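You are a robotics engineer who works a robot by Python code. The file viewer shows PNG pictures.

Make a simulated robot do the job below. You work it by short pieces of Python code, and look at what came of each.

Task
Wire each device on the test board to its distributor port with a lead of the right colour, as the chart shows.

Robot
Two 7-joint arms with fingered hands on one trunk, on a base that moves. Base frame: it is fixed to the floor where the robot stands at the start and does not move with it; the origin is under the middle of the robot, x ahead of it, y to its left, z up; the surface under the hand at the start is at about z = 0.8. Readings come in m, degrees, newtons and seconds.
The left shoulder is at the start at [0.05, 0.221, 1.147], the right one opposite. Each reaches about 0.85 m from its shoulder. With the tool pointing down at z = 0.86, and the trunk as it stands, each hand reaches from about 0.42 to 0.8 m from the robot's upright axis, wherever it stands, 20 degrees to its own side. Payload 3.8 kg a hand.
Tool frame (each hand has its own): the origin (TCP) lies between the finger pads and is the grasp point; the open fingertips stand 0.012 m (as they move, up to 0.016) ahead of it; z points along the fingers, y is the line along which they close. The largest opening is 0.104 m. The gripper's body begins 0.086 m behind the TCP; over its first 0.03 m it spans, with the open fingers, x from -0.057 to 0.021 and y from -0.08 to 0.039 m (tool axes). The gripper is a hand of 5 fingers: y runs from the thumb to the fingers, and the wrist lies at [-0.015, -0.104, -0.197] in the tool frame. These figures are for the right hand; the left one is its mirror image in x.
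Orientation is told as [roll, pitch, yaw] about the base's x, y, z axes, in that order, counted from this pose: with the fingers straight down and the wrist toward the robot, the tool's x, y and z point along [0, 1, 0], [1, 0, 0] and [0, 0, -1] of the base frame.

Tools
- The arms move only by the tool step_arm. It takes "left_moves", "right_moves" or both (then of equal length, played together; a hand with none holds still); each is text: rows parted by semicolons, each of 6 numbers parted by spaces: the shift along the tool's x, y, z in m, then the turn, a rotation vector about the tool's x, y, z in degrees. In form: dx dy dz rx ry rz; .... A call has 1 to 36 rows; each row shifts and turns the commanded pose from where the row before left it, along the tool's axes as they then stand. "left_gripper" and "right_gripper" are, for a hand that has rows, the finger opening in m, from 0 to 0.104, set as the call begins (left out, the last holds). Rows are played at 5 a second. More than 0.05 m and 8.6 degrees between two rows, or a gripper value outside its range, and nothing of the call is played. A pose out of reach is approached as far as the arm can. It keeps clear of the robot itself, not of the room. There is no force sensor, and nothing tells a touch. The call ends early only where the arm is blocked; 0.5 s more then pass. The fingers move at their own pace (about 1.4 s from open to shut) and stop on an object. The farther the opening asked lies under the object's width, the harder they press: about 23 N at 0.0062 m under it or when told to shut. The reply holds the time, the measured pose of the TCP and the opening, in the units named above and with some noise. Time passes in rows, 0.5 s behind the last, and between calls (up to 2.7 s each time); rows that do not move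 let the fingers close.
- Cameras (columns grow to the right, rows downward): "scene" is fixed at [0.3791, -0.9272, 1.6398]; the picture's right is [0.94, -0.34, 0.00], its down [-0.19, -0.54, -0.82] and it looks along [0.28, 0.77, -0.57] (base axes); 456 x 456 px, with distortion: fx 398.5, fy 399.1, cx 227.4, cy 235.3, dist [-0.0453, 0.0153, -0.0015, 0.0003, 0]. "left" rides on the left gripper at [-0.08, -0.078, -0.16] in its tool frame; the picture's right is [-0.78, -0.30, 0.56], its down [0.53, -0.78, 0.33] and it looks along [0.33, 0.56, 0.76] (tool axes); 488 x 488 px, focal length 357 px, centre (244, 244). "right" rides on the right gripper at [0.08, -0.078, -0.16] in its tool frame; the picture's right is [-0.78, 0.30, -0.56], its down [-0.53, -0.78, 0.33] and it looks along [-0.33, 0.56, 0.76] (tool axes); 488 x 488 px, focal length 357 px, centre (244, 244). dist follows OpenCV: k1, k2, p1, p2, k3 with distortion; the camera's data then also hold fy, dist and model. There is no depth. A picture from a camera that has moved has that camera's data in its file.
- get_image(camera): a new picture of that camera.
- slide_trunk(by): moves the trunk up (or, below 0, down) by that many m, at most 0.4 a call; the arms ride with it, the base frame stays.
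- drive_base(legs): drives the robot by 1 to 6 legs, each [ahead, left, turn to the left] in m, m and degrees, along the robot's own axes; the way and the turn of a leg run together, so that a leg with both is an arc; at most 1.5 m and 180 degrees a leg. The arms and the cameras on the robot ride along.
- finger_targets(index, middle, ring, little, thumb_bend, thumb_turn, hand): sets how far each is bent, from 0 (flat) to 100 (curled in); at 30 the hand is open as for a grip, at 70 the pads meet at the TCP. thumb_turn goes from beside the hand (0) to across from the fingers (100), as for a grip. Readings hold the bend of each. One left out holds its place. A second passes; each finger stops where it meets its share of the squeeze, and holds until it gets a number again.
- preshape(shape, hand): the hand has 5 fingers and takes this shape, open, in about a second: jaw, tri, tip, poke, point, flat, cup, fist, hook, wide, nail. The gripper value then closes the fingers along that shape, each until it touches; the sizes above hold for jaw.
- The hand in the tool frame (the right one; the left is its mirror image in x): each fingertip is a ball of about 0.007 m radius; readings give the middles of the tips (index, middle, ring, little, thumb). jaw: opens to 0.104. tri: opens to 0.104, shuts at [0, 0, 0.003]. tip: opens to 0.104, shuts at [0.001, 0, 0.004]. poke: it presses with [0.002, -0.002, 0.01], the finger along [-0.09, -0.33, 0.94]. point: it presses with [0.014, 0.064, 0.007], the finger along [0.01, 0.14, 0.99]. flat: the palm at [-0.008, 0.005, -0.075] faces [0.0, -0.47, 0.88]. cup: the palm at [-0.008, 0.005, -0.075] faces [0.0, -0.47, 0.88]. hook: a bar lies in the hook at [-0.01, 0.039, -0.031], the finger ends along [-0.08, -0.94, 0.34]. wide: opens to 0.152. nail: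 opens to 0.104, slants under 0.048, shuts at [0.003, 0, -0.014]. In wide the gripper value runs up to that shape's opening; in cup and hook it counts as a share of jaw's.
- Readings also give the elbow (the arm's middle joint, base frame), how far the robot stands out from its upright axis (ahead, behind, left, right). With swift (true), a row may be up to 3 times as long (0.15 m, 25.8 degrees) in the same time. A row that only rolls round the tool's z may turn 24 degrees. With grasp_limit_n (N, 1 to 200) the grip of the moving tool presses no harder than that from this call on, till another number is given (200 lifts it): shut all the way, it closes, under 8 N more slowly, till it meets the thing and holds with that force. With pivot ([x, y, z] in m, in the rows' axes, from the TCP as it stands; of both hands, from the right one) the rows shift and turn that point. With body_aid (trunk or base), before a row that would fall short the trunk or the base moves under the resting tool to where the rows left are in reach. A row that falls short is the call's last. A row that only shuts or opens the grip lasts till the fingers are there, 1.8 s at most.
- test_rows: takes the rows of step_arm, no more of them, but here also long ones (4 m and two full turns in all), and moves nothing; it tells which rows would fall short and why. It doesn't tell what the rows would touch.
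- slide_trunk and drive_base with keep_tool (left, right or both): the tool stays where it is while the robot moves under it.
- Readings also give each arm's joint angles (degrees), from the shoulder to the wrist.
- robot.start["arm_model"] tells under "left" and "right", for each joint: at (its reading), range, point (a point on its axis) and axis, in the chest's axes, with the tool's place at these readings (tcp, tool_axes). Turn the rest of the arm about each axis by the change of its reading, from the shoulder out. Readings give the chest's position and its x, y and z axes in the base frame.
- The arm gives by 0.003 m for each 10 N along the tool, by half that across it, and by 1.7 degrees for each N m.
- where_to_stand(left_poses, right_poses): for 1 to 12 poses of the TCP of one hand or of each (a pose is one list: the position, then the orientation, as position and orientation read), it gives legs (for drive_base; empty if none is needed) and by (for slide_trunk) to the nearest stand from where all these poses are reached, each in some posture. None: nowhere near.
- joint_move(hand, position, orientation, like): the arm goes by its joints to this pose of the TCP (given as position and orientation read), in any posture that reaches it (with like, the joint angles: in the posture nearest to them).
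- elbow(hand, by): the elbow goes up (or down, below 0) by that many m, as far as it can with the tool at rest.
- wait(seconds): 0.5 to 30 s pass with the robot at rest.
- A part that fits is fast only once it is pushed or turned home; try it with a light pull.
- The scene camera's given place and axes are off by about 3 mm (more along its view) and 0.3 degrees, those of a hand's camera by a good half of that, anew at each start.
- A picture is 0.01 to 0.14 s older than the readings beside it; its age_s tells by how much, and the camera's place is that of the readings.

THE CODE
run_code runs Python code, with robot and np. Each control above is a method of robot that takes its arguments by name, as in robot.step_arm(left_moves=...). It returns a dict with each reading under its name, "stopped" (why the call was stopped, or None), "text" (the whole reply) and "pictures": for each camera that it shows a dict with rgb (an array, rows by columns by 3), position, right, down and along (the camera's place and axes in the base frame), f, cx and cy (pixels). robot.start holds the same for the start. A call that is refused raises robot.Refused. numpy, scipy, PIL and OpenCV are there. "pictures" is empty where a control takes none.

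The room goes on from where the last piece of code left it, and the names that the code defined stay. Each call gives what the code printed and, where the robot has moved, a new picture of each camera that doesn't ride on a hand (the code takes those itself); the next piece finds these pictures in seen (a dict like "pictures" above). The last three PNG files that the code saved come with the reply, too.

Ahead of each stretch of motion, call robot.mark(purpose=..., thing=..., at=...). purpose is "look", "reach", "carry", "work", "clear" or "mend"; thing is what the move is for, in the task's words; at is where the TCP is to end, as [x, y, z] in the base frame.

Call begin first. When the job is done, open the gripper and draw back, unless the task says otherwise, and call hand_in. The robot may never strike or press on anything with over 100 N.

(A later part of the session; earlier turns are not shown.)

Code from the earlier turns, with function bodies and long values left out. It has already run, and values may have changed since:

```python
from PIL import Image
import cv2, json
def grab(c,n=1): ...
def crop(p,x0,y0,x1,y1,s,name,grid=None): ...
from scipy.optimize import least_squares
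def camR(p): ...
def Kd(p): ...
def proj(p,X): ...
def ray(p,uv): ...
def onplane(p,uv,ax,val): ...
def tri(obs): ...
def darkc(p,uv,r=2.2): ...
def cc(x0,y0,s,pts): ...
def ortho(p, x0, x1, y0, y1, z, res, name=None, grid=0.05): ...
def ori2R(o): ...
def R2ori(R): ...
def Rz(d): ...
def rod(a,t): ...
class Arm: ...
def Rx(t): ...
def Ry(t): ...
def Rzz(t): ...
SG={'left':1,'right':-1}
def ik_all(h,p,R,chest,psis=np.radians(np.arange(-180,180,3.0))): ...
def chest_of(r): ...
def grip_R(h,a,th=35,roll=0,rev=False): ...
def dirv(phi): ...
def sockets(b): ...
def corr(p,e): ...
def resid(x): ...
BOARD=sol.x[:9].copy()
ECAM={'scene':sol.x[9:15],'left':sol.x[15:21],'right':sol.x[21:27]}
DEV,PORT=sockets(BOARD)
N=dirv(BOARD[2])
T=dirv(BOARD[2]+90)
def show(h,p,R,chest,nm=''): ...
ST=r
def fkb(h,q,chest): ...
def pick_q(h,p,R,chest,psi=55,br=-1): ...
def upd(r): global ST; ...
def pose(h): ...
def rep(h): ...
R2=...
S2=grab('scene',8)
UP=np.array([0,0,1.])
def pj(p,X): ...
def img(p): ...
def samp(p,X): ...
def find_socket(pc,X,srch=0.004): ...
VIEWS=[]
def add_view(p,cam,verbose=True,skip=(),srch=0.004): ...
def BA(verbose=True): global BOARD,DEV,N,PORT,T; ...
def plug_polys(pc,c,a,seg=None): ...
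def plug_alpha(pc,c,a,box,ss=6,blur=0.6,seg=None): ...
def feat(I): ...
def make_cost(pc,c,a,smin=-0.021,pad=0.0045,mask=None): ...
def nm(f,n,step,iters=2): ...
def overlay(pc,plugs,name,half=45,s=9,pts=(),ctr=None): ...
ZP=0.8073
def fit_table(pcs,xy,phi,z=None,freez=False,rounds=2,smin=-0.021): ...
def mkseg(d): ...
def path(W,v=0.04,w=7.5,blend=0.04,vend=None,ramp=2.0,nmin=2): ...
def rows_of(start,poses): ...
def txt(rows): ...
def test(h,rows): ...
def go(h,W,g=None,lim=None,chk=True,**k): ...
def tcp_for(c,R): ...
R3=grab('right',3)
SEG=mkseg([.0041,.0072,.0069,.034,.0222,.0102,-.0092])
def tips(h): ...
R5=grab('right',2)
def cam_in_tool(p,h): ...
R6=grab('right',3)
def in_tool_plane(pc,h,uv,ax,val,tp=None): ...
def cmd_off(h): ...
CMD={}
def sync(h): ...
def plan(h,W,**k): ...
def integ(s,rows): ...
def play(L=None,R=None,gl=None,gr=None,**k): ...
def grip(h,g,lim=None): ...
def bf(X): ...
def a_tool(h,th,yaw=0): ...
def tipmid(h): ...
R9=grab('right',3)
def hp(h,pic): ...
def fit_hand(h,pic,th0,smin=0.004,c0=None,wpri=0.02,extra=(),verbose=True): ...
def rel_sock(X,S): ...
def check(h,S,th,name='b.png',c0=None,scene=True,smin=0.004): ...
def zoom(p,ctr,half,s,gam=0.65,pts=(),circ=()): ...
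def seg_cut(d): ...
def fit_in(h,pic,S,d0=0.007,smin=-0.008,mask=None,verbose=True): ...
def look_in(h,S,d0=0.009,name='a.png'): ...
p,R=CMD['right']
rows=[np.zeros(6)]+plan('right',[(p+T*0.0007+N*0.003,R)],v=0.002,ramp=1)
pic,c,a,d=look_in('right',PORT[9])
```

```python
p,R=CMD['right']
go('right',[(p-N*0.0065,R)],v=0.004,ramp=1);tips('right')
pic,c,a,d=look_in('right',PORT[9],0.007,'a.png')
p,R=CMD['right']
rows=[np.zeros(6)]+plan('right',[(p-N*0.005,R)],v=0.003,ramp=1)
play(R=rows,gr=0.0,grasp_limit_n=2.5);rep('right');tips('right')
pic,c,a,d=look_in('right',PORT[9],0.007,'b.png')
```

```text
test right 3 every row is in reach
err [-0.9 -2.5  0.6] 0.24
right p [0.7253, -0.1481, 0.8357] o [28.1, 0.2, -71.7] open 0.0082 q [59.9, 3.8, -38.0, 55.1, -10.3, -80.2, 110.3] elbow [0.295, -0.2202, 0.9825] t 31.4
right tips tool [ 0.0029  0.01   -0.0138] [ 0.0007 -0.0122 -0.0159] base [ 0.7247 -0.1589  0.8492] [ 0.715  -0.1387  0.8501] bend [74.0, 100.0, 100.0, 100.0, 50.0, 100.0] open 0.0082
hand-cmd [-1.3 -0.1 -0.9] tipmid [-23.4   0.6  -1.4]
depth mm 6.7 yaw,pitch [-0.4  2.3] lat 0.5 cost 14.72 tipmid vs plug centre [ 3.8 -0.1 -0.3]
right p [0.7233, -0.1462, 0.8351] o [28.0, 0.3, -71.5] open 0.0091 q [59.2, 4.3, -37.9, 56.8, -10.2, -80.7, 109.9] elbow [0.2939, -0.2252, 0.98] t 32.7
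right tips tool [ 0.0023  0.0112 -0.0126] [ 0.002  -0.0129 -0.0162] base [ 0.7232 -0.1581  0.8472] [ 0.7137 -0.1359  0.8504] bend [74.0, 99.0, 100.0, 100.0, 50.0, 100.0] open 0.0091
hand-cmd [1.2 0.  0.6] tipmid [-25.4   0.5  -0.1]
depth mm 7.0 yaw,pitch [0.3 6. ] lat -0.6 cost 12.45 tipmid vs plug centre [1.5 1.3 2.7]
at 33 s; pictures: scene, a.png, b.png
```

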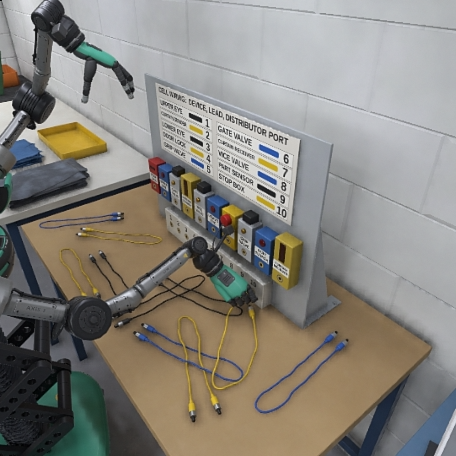

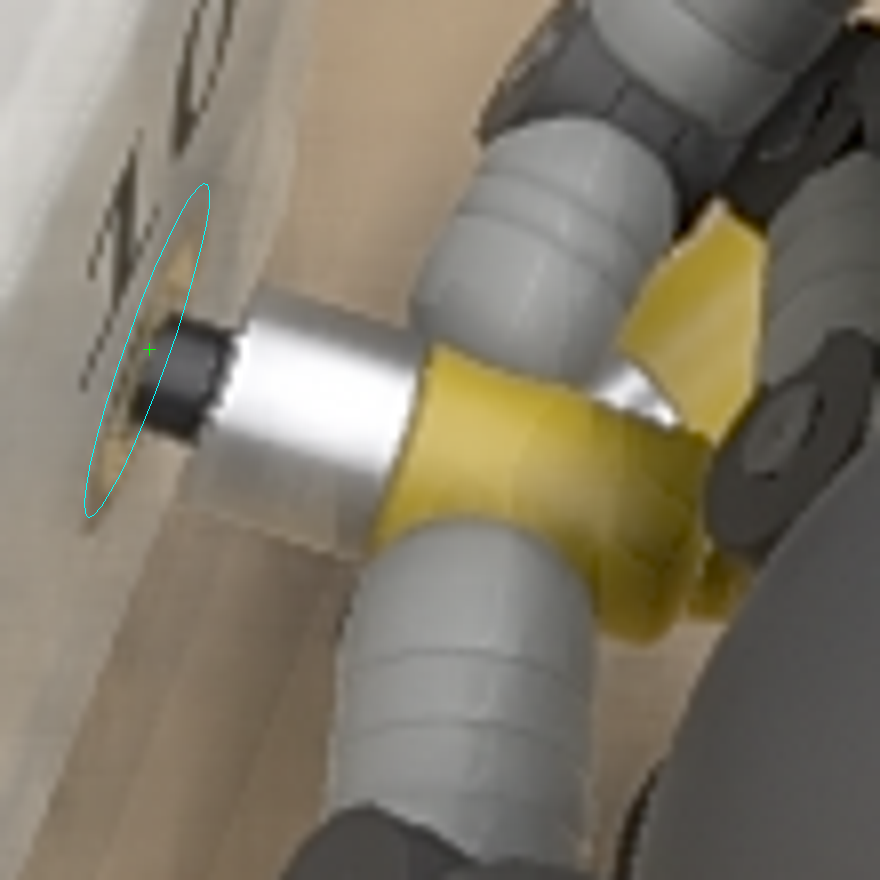

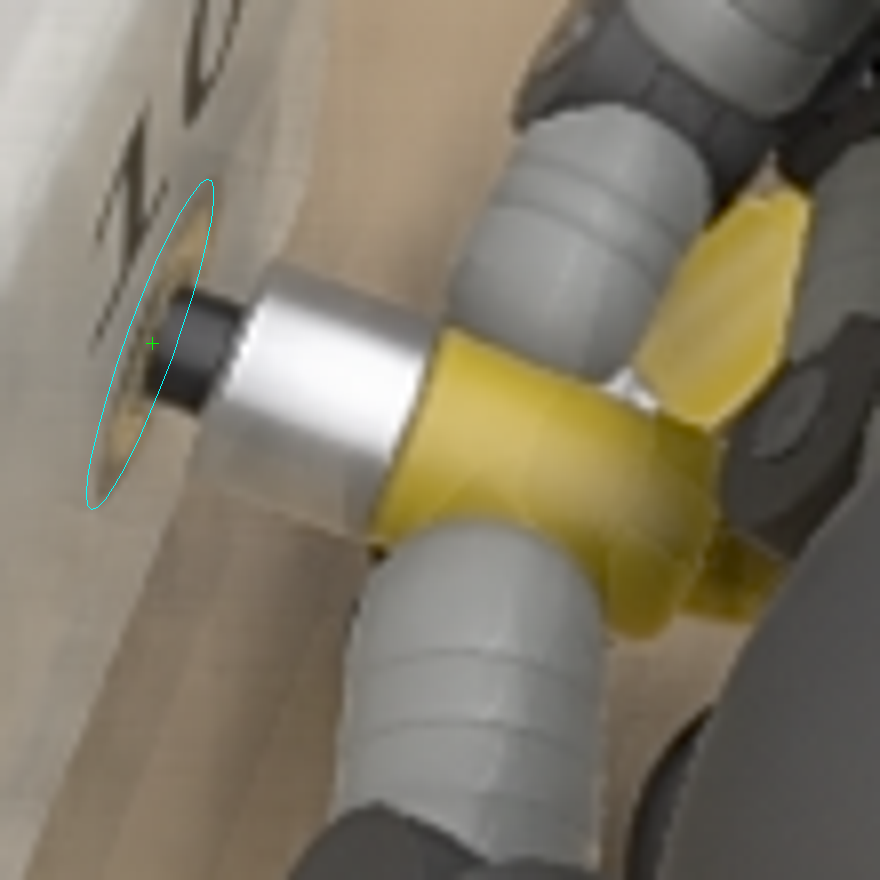

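```python
robot.mark(purpose='clear',thing='yellow plug in port 10',at=(PORT[9]-N*0.06+UP*0.05).tolist())
grip('right',0.026,5);tips('right')
pic,c,a,d=look_in('right',PORT[9],0.007,'a.png')
Sx=grab('scene',8)
zoom(corr(Sx,ECAM['scene']),PORT[9]-N*0.02,40,12,pts=[PORT[9]]).save('b.png')
```

```text
right tips tool [ 0.0022  0.0196 -0.0133] [ 0.0021 -0.0214 -0.0143] base [ 0.7242 -0.1654  0.8488] [ 0.7107 -0.1267  0.8498] bend [71.0, 93.0, 96.0, 97.0, 50.0, 100.0] open 0.0255
hand-cmd [-0.   1.2  0.3] tipmid [-26.3   1.7  -1. ]
depth mm 6.1 yaw,pitch [0.4 3. ] lat -0.1 cost 10.2 tipmid vs plug centre [1.6 2.  0.5]
at 34 s; pictures: scene, a.png, b.png
```

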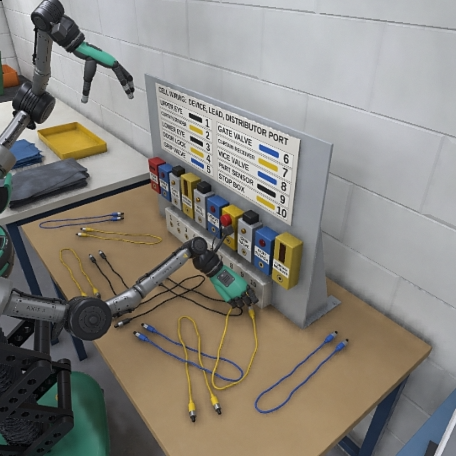

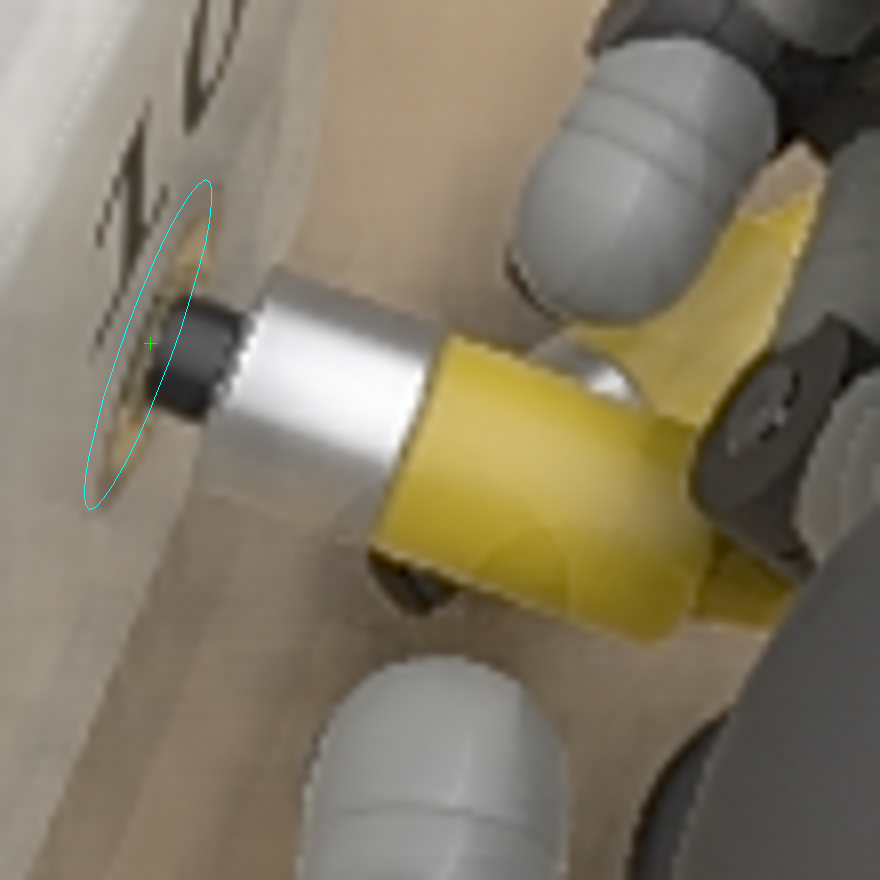

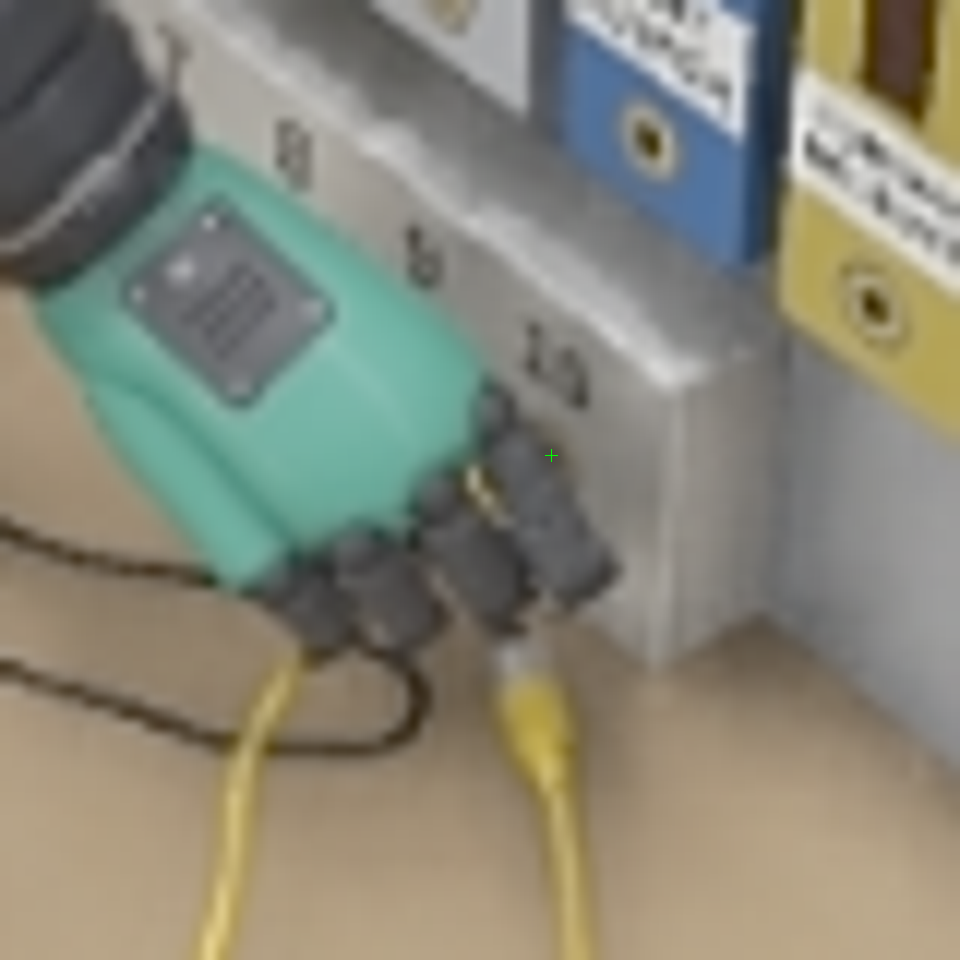

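```python
ims=[]
for P_,S,half in ((R2,DEV[9],20),(R2,DEV[8],20),(R2,PORT[9],16),(R3,PORT[9],24),(R6,DEV[8],40),(R9,DEV[7],60)):
    im=zoom(corr(P_,ECAM['right']),S,half,480//(2*half),gam=0.45);ims.append(np.array(im.resize((480,480))))
    v=S-P_['position'];print(np.round([v@N,v@T,v[2]],3))
Image.fromarray(np.vstack([np.hstack(ims[:3]),np.hstack(ims[3:])])).save('a.png')
crop(pic,0,0,488,488,2,'b.png',40);
```

```text
[ 0.258 -0.025 -0.141]
[ 0.258  0.047 -0.141]
[ 0.259  0.074 -0.256]
[ 0.169  0.07  -0.172]
[ 0.072 -0.103 -0.064]
[ 0.045 -0.031 -0.049]
at 34 s; pictures: a.png, b.png
```

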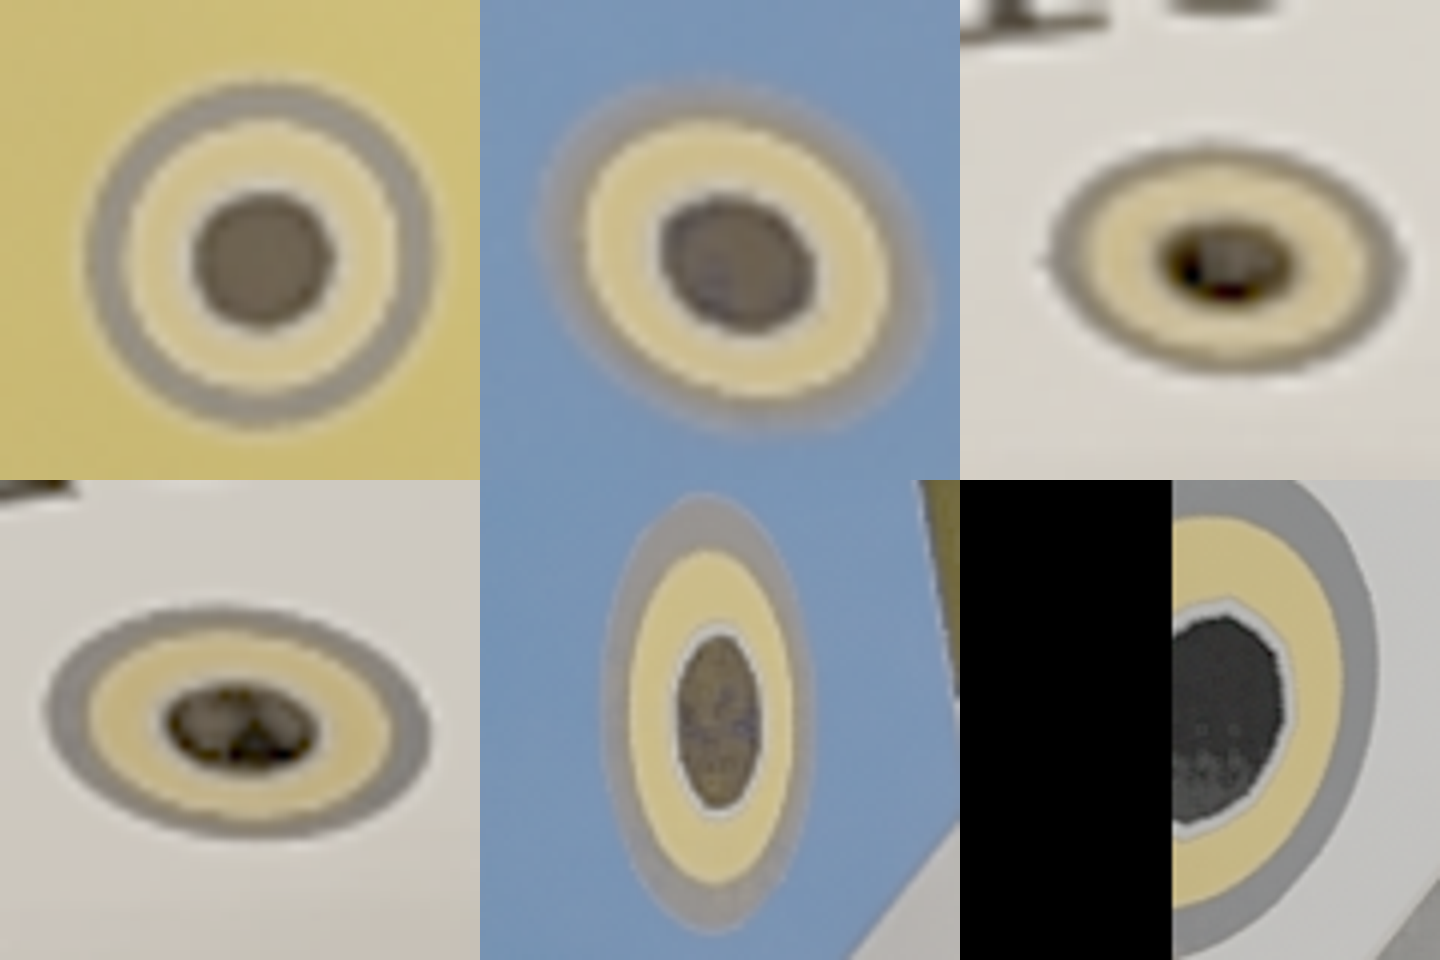

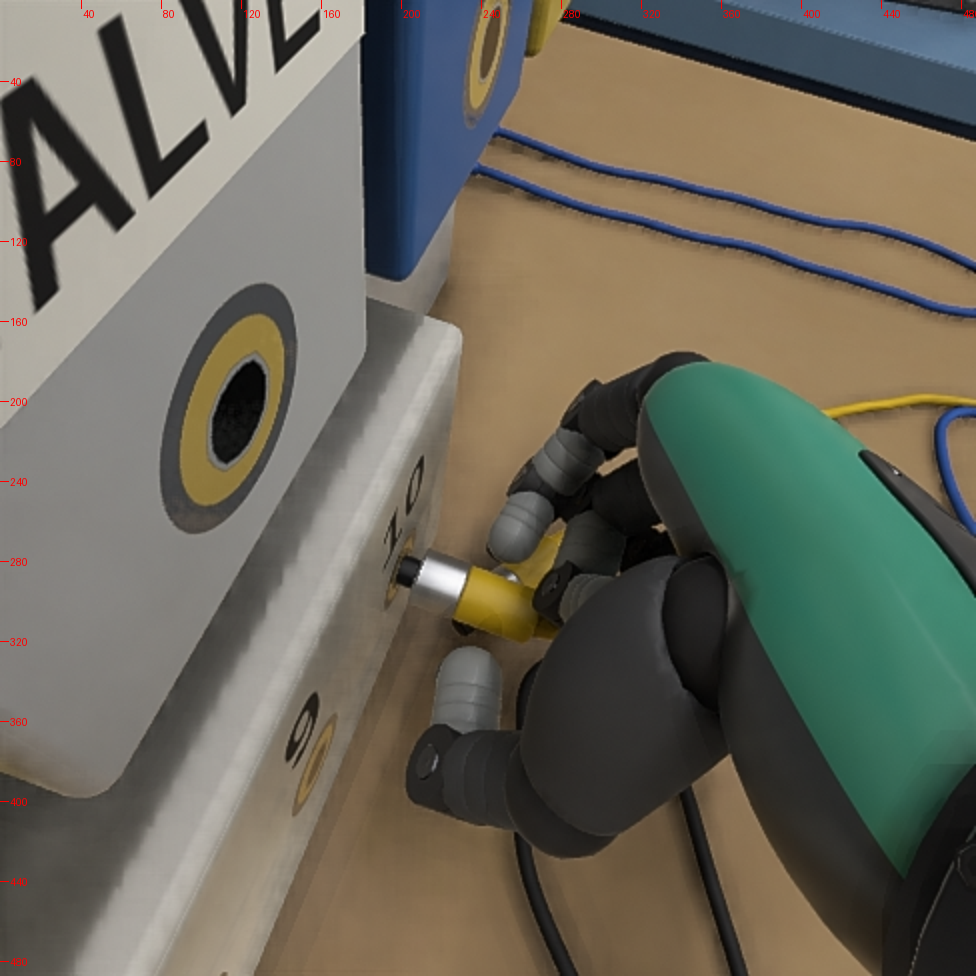

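```python
def BA(verbose=True):
    global BOARD,DEV,PORT,N,T
    cams=['scene','left','right'];nv=len(VIEWS)
    def res(x):
        D,P=sockets(x[:9]);X=np.vstack([D,P]);out=[]
        for i,v in enumerate(VIEWS):
            c=cams.index(v['cam']);e=x[9+6*c:15+6*c]+x[27+6*i:33+6*i];pc=corr(v['p'],e);ks=list(v['obs'])
            sg=np.array([0.15+0.1e-3*357/np.linalg.norm(X[k]-pc['position']) for k in ks])[:,None]
            out.append(((pj(pc,X[ks])-np.array([v['obs'][k] for k in ks]))/sg).ravel())
        out.append(x[9:15]/np.array([.003,.003,.005,.005,.005,.005]));out.append(x[15:27]/np.tile([.002,.002,.003,.003,.003,.003],2))
        out.append(x[27:]/np.concatenate([[1e-5]*6 if v['cam']=='scene' else [.0007]*3+[.0015]*3 for v in VIEWS]))
        out.append((x[[5,6,7,8]]-[0,0,.05,.072])/0.0001)
        return np.concatenate(out)
    x0=np.r_[BOARD,ECAM['scene'],ECAM['left'],ECAM['right'],np.zeros(6*nv)]
    s=least_squares(res,x0,x_scale=np.r_[.001,.001,.1,np.ones(len(x0)-3)*.001],loss='soft_l1',f_scale=2)
    BOARD=s.x[:9].copy()
    for i,c in enumerate(cams):ECAM[c]=s.x[9+6*i:15+6*i].copy()
    DEV,PORT=sockets(BOARD);N=dirv(BOARD[2]);T=dirv(BOARD[2]+90)
    if verbose:
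        print('board',BOARD,'rms',round(np.sqrt(np.mean(s.fun**2)),2),'sd',np.sqrt(np.diag(np.linalg.inv(s.jac.T@s.jac)))[:5])
        for c in cams:print(c,np.round(ECAM[c]*1e3,1),end=' ')
        print()
add_view(pic,'right',skip=(19,));BA()
TH=28;GAP=0.022;ZT=0.8075
def PNh(h): return np.array([-0.003*SG[h],-0.0005,-0.0145])
def at_pinch(h,c,R): return (np.array(c,float)-R@PNh(h),R)
def grasp_pose(h,c,phi,back=0.001,th=TH,roll=0):
    R=grip_R(h,dirv(phi),th=th,roll=roll);return at_pinch(h,np.r_[c[:2],ZT]-dirv(phi)*back,R)
def hover_pose(h,c,phi,up=0.04,back=0.025,th=TH):
    p,R=grasp_pose(h,c,phi,th=th);return p+UP*up-dirv(phi)*back,R
def scene_fit(xy,phi,S=None,srch=0.012):
    Sc=corr(S or grab('scene',6),ECAM['scene']);best=None
    for d in (-srch,0,srch):
        r_=fit_table([Sc],np.array(xy)+dirv(phi)[:2]*d,phi)
        if best is None or r_[2]<best[2]:best=r_
    return best
Sx=grab('scene',8);ortho(corr(Sx,ECAM['scene']),0.15,0.95,-0.7,0.7,ZP,0.001,'a.png')
cP,phP,v=scene_fit((0.407,-0.165),125,S2);print(cP,phP,v)
print(scene_fit((0.435,-0.145),125,S2))
def retreat(h):
    p,R=CMD[h];return [(p-N*0.018+UP*0.03,R)]
Hp=hover_pose('right',cP,phP)
mid=(CMD['right'][0]-N*0.10+UP*0.07,grip_R('right',dirv(40),th=TH))
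rows=plan('right',retreat('right')+[mid,Hp],v=0.04,w=7.5);test('right',rows)
show('right',*Hp,chest_of(ST),'hover')
```

```text
D8 [-1.25 -1.63] 118 8.6 True | P9 [-1.26 -6.39] 27 5.4 False | 
board [ 0.6711  0.073  18.3932  0.8498  0.9648 -0.      0.      0.05    0.072 ] rms 0.6 sd [0.0009 0.0008 0.115  0.0015 0.0014]
scene [ 0.4 -4.5  2.   0.9 -1.4 -0.9] left [-0.5  1.   1.8 -0.6  0.4  0.9] right [ 1.   0.9 -0.4  1.1  0.8 -0.4] 
[ 0.4188 -0.1813  0.8073] 128.21478130280377 5.019725284848729
(array([ 0.4322, -0.1385,  0.8073]), np.float64(161.333382089954), np.float64(5.492311351876192))
test right 20 every row is in reach
hover right: | br+1 psi 0..129 [  14   39   -3  108 -102   81  168] ez 0.92 | br-1 psi 0..123 [ 15  49 -10 108  85 -72 -11] ez 0.96
at 34 s; pictures: scene, a.png
```

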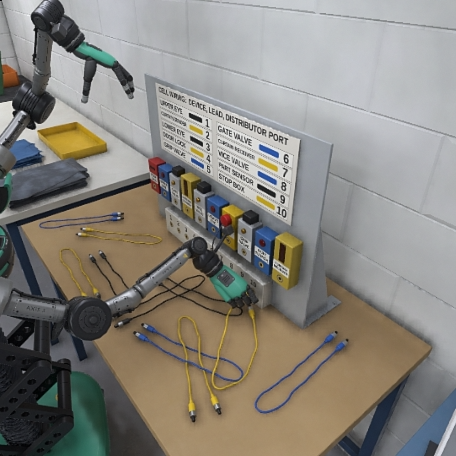

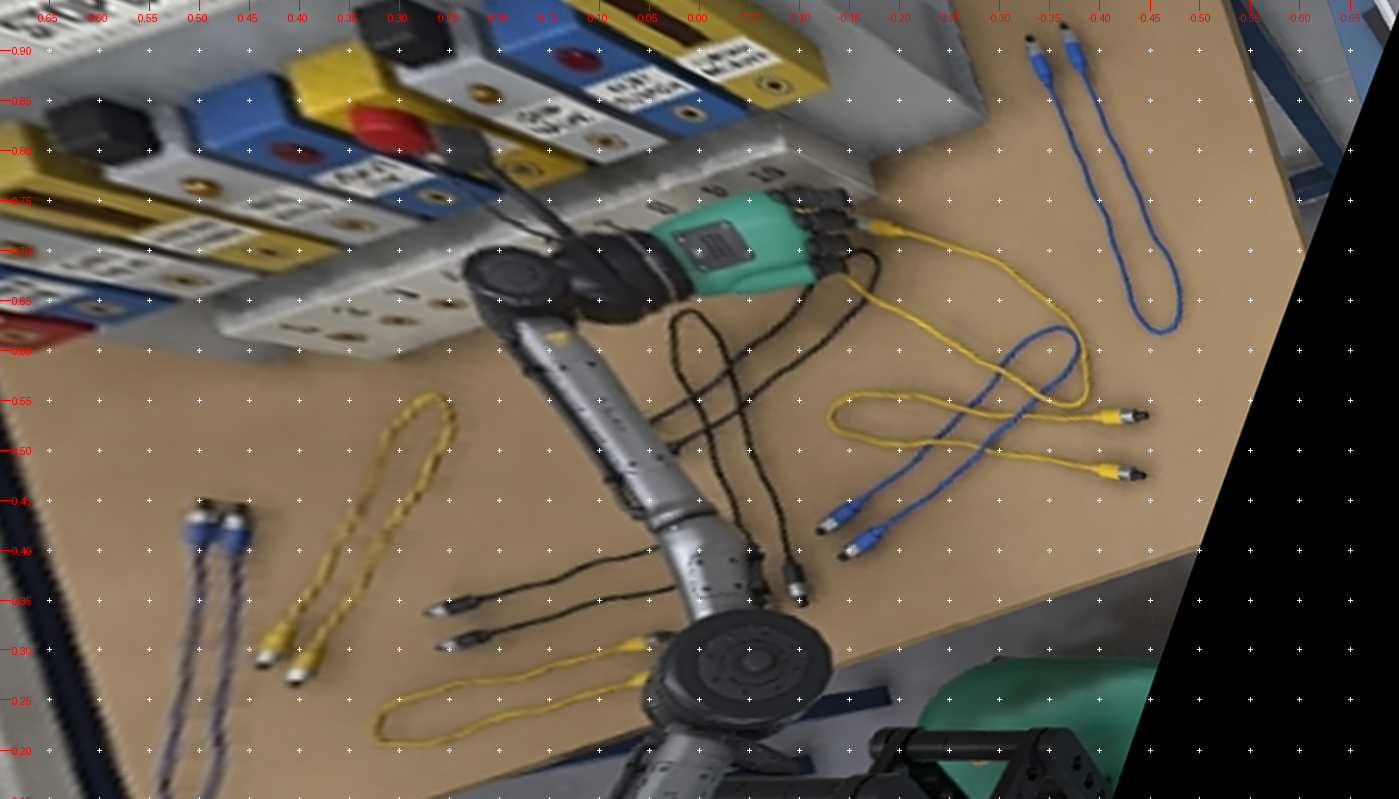

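```python
def scene_fit(xy,phi,S=None):
    Sc=corr(S or grab('scene',6),ECAM['scene']);return fit_table([Sc],xy,phi)
cP,phP,v=scene_fit((0.409,-0.164),126,Sx);print(cP,phP,v)
assert np.linalg.norm(cP[:2]-[0.409,-0.164])<0.006
Hp=hover_pose('right',cP,phP)
robot.mark(purpose='reach',thing='blue lead, first plug',at=grasp_pose('right',cP,phP)[0].tolist())
go('right',retreat('right')+[mid,Hp],g=GAP,v=0.045,w=8)
def look_plug(h,c,phi,name='a.png',smin=-0.012):
    pic=grab(h,2);pc=corr(pic,ECAM[h]);c2,ph2,v=fit_table([pc],c[:2],phi,smin=smin)
    print('plug',c2,round(ph2,1),'cost',round(v,1),'moved',np.round((c2-c)*1e3,1),round(ph2-phi,1))
    overlay(pc,[(c2,dirv(ph2))],name,half=110,s=4);return c2,ph2,pic
cP,phP,pic=look_plug('right',cP,phP)
Sx=grab('scene',8);zoom(corr(Sx,ECAM['scene']),PORT[9]-N*0.02,40,12,pts=[PORT[9]]).save('b.png')
```

```text
[ 0.4114 -0.1682  0.8073] 127.06354640751924 3.975534463495119
test right 18 every row is in reach
err [-0.8  1.2  1.6] 0.3
right p [0.4241, -0.1841, 0.8349] o [28.3, 0.0, 37.1] open 0.0213 q [18.3, 59.6, -20.6, 111.3, 91.2, -60.1, -6.7] elbow [0.1059, -0.4694, 0.997] t 38.4
plug [ 0.4123 -0.1705  0.8073] 127.5 cost 4.1 moved [ 0.9 -2.3  0. ] 0.4
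at 38 s; pictures: scene, a.png, b.png
```

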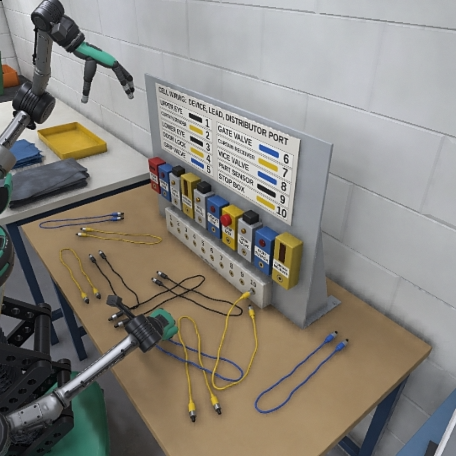

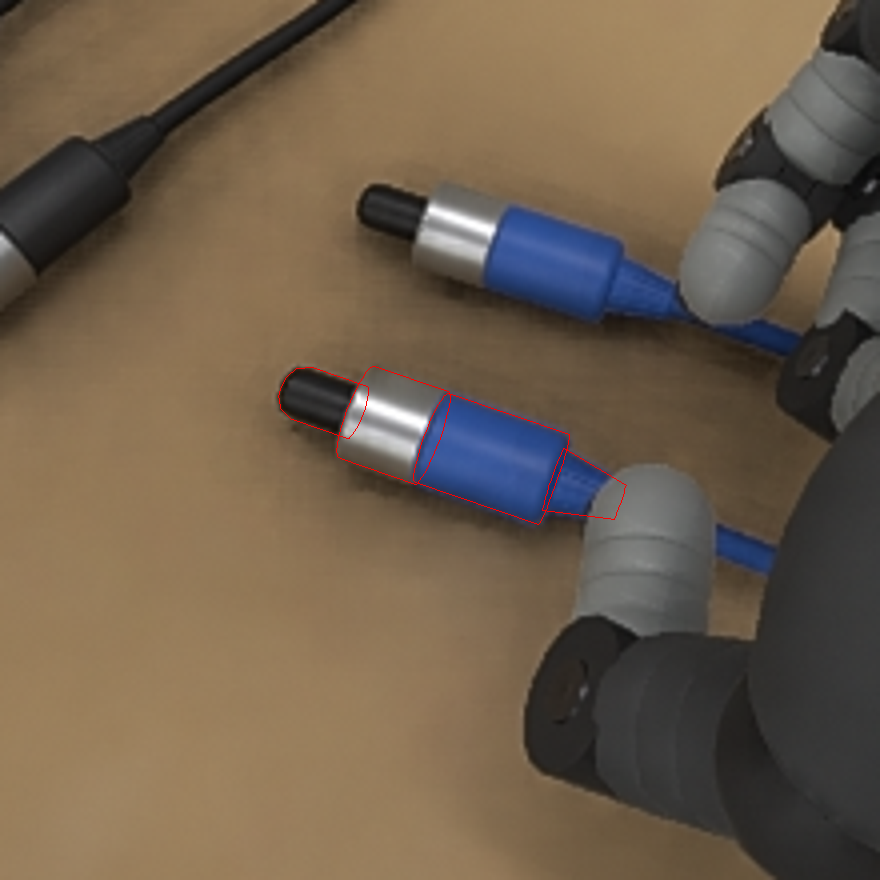

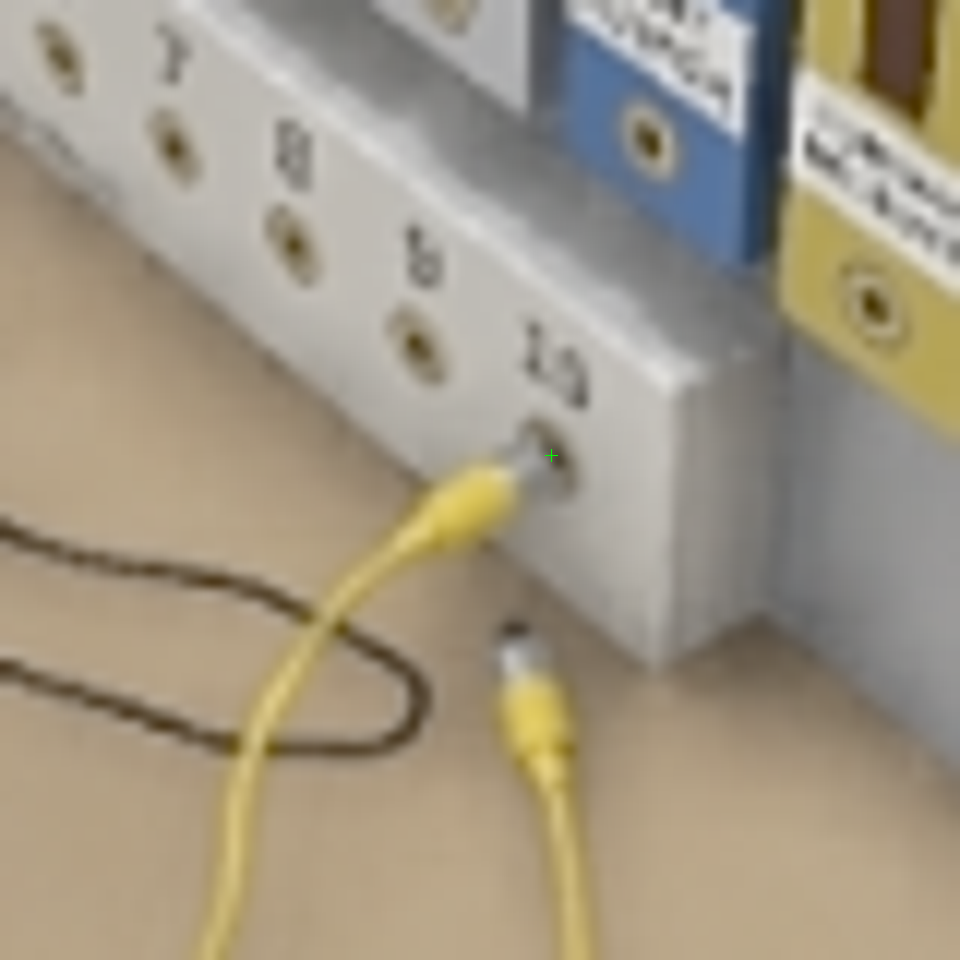

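```python
def descend(h,c,phi,side=0.0,back=0.001,**k):
    p,R=grasp_pose(h,c,phi,back=back,**k);p=p+R[:,1]*side
    go(h,[(p+UP*0.018,R),(p,R)],g=GAP if abs(ST[h+'_opening']-GAP)>0.003 else None,v=0.018,blend=0.012,ramp=1.5,chk=False);tips(h)
def pinch(h,name='a.png'):
    grip(h,0.0,5);tips(h);pic=grab(h,1);p,R=hp(h,pic)
    im=zoom(corr(pic,ECAM[h]),p+R@PNh(h),80,5,gam=0.8);im.save(name);return 0.008<ST[h+'_opening']<0.0135
def sock_R(h,roll=0,th=TH): return grip_R(h,N,th=th,roll=roll)
def carry_W(h,S,roll=0,th=TH,via=(),gap=0.010,lift=0.035):
    p,R=CMD[h];Ri=sock_R(h,roll,th);pre=S-N*(0.034+0.001+gap)
    return [(p+UP*lift,R)]+list(via)+[at_pinch(h,pre-N*0.03+UP*0.004,Ri),at_pinch(h,pre,Ri)]
def refine(pic,h,skip=(),verbose=True,force=None):
    pc=corr(pic,ECAM[h]);X=np.vstack([DEV,PORT]);o={}
    for k in range(20):
        if k in skip or np.linalg.norm(X[k]-pc['position'])>0.33: continue
        f=find_socket(pc,X[k],0.005)
        if f is None: continue
        if f['con']>25 and f['asym']<(0.3 if k==force else 0.2)*f['con'] and np.abs(f['d']).max()<0.008:o[k]=f['uv']
    if not o:
        print('no sockets seen');return pc,o
    ks=list(o);UV=np.array([o[k] for k in ks]);sg=np.array([0.25+0.1e-3*357/np.linalg.norm(X[k]-pc['position']) for k in ks])[:,None]
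    s=least_squares(lambda e:np.r_[((pj(corr(pc,e*1e-3),X[ks])-UV)/sg).ravel(),e/np.array([.9,.9,.9,1.8,1.8,1.8])],np.zeros(6),loss='soft_l1')
    if verbose: print('sockets',ks,'cam fix',np.round(s.x,1),'res',np.round(pj(corr(pc,s.x*1e-3),X[ks])-UV,1).tolist())
    return corr(pc,s.x*1e-3),o
def sidx(S): return int(np.argmin(np.linalg.norm(np.vstack([DEV,PORT])-S,axis=1)))
FILLED={19}
def aim(h,S,name='b.png',th=TH,c0=None):
    pic=grab(h,3);pc0=corr(pic,ECAM[h]);pc,o=refine(pic,h,skip=FILLED,force=sidx(S))
    c,a,x=fit_hand(h,pic,th,c0=c0);p,R=hp(h,pic)
    M=camR(pc).T@camR(pc0);cw=pc['position']+M@(p+R@c-pc0['position']);aw=M@R@a
    off=rel_sock(cw+aw*0.034,S);print('target seen',sidx(S) in o,'nose rel (n,left,up)',off,'axis left,up',np.round(np.degrees([aw@T,aw[2]]),1),'hand-cmd',rel_sock(pc['position']+M@(p-pc0['position']),CMD[h][0]))
    im=overlay(pc,[(cw,aw)],None,half=70,s=5,pts=[S,S-N*(-off[0]*1e-3+0.003)])
    Sx=grab('scene',8);im2=overlay(corr(Sx,ECAM['scene']),[(cw,aw)],None,half=14,s=25,pts=[S],ctr=S-N*0.01)
    Image.fromarray(np.hstack([np.array(im),np.array(im2)])).save(name)
    if o: VIEWS.append(dict(p={k:v for k,v in pic.items() if k not in('rgb','avg')},cam=h,obs=o))
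    return cw,aw,pic
descend('right',cP,phP,side=-0.001)
ok=pinch('right');print(ok)
if ok:
    robot.mark(purpose='carry',thing='blue lead to port 8',at=(PORT[7]-N*0.027).tolist())
    p,R=CMD['right'];via=[at_pinch('right',PORT[7]-N*0.17+UP*0.02-T*0.02,grip_R('right',dirv(55),th=TH))]
    go('right',carry_W('right',PORT[7],via=via),v=0.03,w=6.5,blend=0.03);tips('right')
    cw,aw,pic=aim('right',PORT[7])
```

```text
err [ 2.9  0.9 10.3] 1.41
right p [0.4129, -0.1674, 0.8036] o [27.9, -1.4, 37.4] open 0.0234 q [14.8, 57.6, -22.5, 111.8, 88.0, -55.3, -8.5] elbow [0.0986, -0.4587, 0.9855] t 39.9
right tips tool [ 0.003   0.0178 -0.015 ] [ 0.0026 -0.0195 -0.0142] base [ 0.4294 -0.1603  0.8187] [ 0.3998 -0.1829  0.8169] bend [72.0, 93.0, 95.0, 96.0, 50.0, 100.0] open 0.0234
right tips tool [ 0.0052  0.0079 -0.0159] [ 0.0027 -0.0131 -0.0146] base [ 0.4224 -0.1665  0.8199] [ 0.4067 -0.1805  0.8171] bend [75.0, 96.0, 98.0, 99.0, 50.0, 100.0] open 0.0101
True
test right 23 every row is in reach
err [ 0.1 -0.  -1.2] 0.24
right p [0.672, -0.059, 0.8344] o [27.9, 0.2, -71.7] open 0.0 q [54.9, -2.3, -42.3, 63.8, -15.3, -90.6, 115.8] elbow [0.2776, -0.1873, 0.9648] t 46.7
right tips tool [ 0.0048  0.0042 -0.013 ] [ 0.0032 -0.0074 -0.0165] base [ 0.6716 -0.0636  0.8481] [ 0.665  -0.0536  0.8505] bend [76.0, 100.0, 100.0, 100.0, 50.0, 100.0] open 0.0
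sockets [6, 16, 17, 18] cam fix [-0.3 -0.3  0.4  0.2  1.  -0.5] res [[0.2, -0.0], [-0.1, -0.0], [0.0, -0.1], [-0.1, 0.1]]
in hand: along,lat,up,pitch,yaw [ -0.64   0.78   2.23 -14.19   7.06] cost 3.47 nose tool [ 0.0373  0.0039 -0.009 ]
target seen True nose rel (n,left,up) [-11.7  -3.8  10.9] axis left,up [-7.2 13.9] hand-cmd [ 0.4  0.7 -0.3]
at 47 s; pictures: scene, a.png, b.png
```

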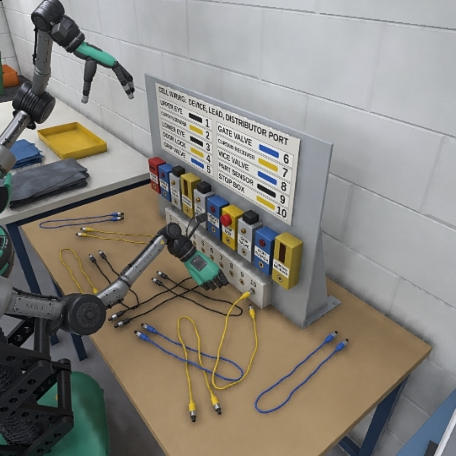

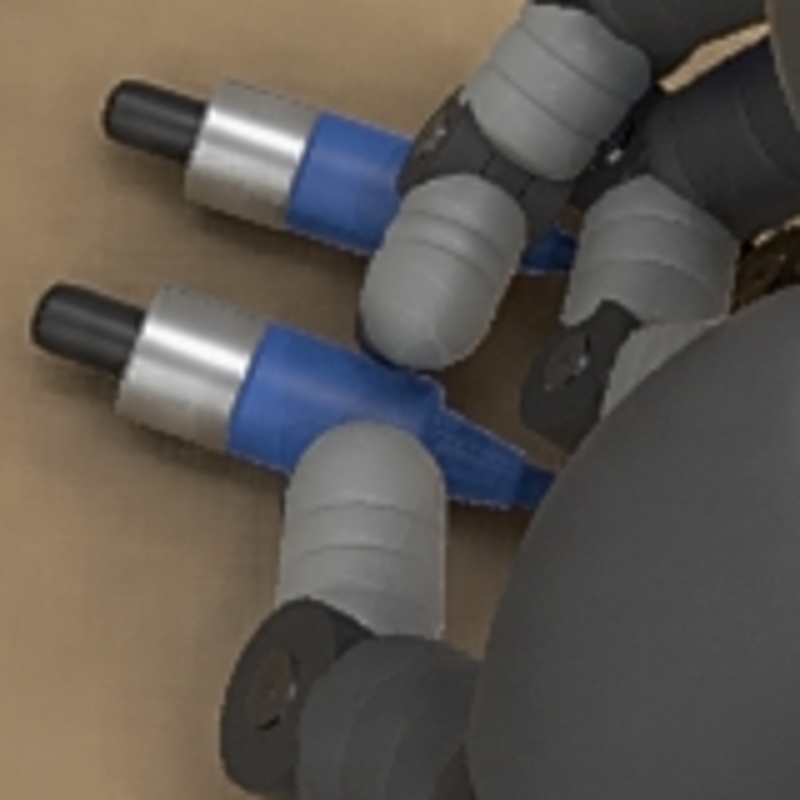

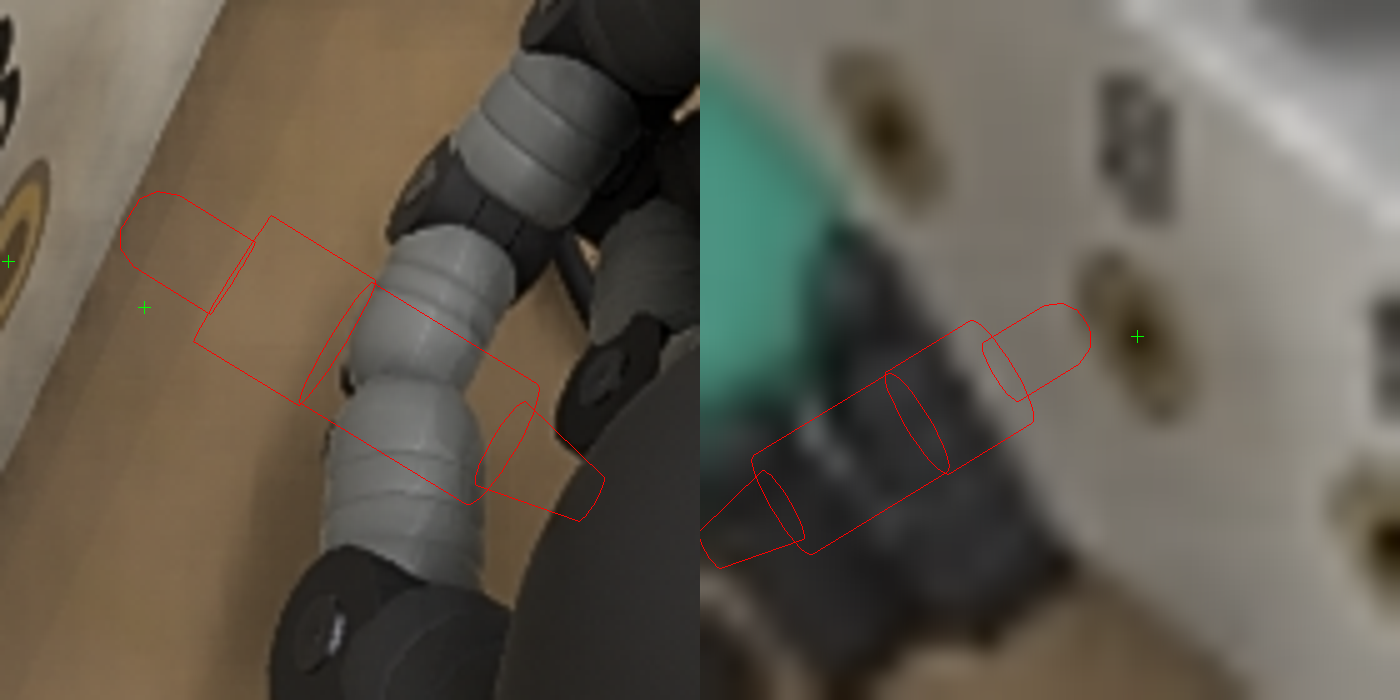

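```python
R5c=corr(R5,ECAM['right']);tp=hp('right',R5)
uv=pj(R5c,np.array([0.6844,-0.2504,ZP])+dirv(78)*0.008)[0];x0=int(uv[0])-70;y0=int(uv[1])-70
for nm_,px,xt in [('idx tip',(545,300),0.001),('idx DIP',(588,135),0.009),('th IP',(448,580),0.011),('th tip',(448,545),0.001)]:
    print(nm_,in_tool_plane(R5c,'right',cc(x0,y0,6,[px])[0],0,xt,tp))
Sx=grab('scene',8);Sc=corr(Sx,ECAM['scene'])
c1,p1,v=scene_fit(cP[:2],phP,Sx);c2,p2,v2=scene_fit((0.437,-0.149),125,Sx);print(c1,p1,v,c2,p2,v2,(c2-c1)@dirv(p1-90),(c2-c1)@dirv(p1))
overlay(Sc,[(c1,dirv(p1)),(c2,dirv(p2))],'a.png',half=25,s=16);
crop(R5,170,190,370,390,5,'b.png',20);
```

```text
idx tip [0.001  0.0136 0.005 ]
idx DIP [ 0.009   0.023  -0.0085]
th IP [ 0.011  -0.0231 -0.0167]
th tip [ 0.001  -0.0115  0.0067]
[ 0.414  -0.167   0.8073] 125.85801788786884 4.020312559538888 [ 0.437  -0.1454  0.8073] 129.01362840780916 3.4792531572661556 0.03134616261204214 0.003985244663288196
at 47 s; pictures: a.png, b.png
```

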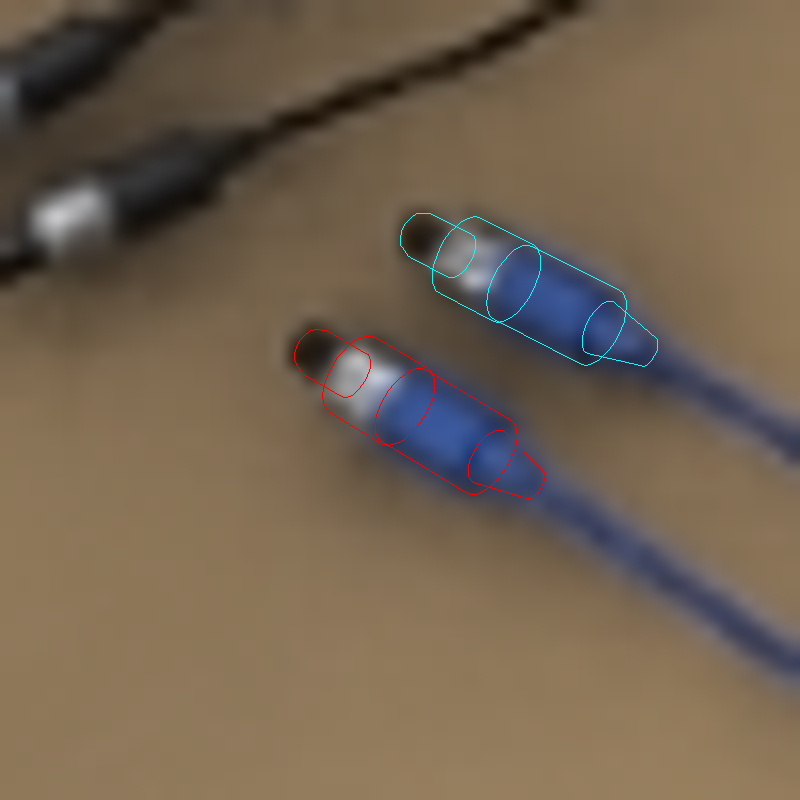

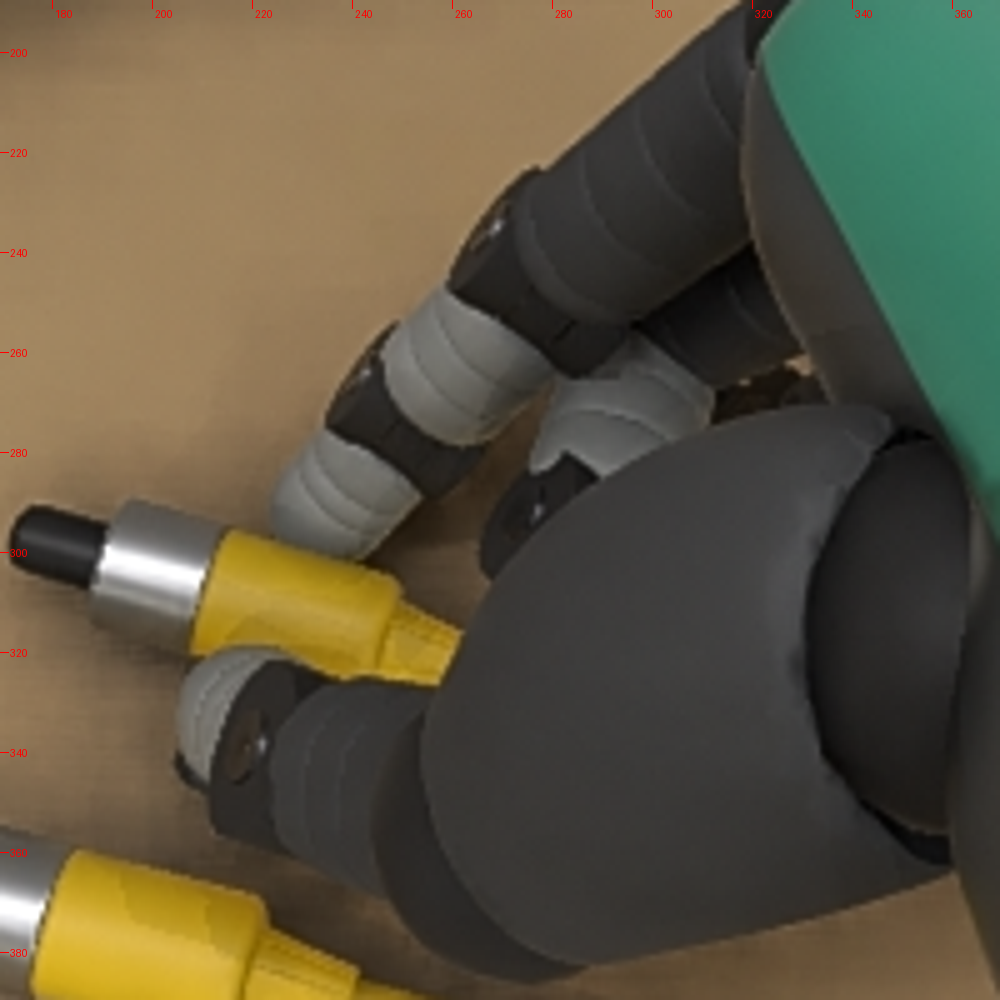

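```python
robot.mark(purpose='mend',thing='blue lead, first plug',at=[0.414,-0.167,0.81])
upd(robot.preshape(shape='tip',hand='right'))
TH=36;GAP=0.020
def PNh(h): return np.array([-0.001*SG[h],-0.0008,0.004])
def grasp_pose(h,c,phi,back=0.002,th=None,roll=0):
    R=grip_R(h,dirv(phi),th=th or TH,roll=roll);return at_pinch(h,np.r_[c[:2],ZT]-dirv(phi)*back,R)
def hover_pose(h,c,phi,up=0.03,back=0.018,th=None):
    p,R=grasp_pose(h,c,phi,th=th);return p+UP*up-dirv(phi)*back,R
cP,phP=c1,p1
via=at_pinch('right',PORT[7]-N*0.15+UP*0.03-T*0.02,grip_R('right',dirv(50),th=TH))
go('right',[via,hover_pose('right',cP,phP)],g=GAP,v=0.045,w=8,blend=0.06);tips('right')
def look_plug(h,c,phi,name='a.png',smin=-0.008):
    pic=grab(h,2);pc=corr(pic,ECAM[h]);c2,ph2,v=fit_table([pc],c[:2],phi,smin=smin)
    p,R=hp(h,pic);F=np.array(ST[h+'_fingertips']);dl=CMD[h][0]-p
    print('plug',c2,round(ph2,1),'cost',round(v,1),'moved',np.round((c2-c)*1e3,1),round(ph2-phi,1),'cmd-hand',np.round(dl*1e3,1))
    overlay(pc,[(c2,dirv(ph2))],name,half=90,s=5,pts=[p+R@F[0],p+R@F[4]],ctr=c2-dirv(ph2)*0.004);return c2+np.r_[dl[:2],0],ph2,pic
cP,phP,pic=look_plug('right',cP,phP)
```

```text
test right 17 every row is in reach
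err [1.4 0.9 1.5] 0.15
right p [0.4296, -0.1844, 0.8416] o [36.1, -0.1, 35.8] open 0.02 q [23.4, 62.3, -26.7, 106.2, 103.3, -58.0, -9.7] elbow [0.1165, -0.4739, 1.0125] t 51.7
right tips tool [0.0003 0.0169 0.0037] [ 0.0003 -0.0182  0.0021] base [ 0.4419 -0.1725  0.8388] [ 0.414  -0.1938  0.84  ] bend [62.0, 93.0, 95.0, 96.0, 62.0, 100.0] open 0.02
plug [ 0.4135 -0.1681  0.8073] 126.6 cost 6.0 moved [-0.5 -1.1  0. ] 0.7 cmd-hand [-0.9  1.8 -1.1]
at 52 s; pictures: scene, a.png
```

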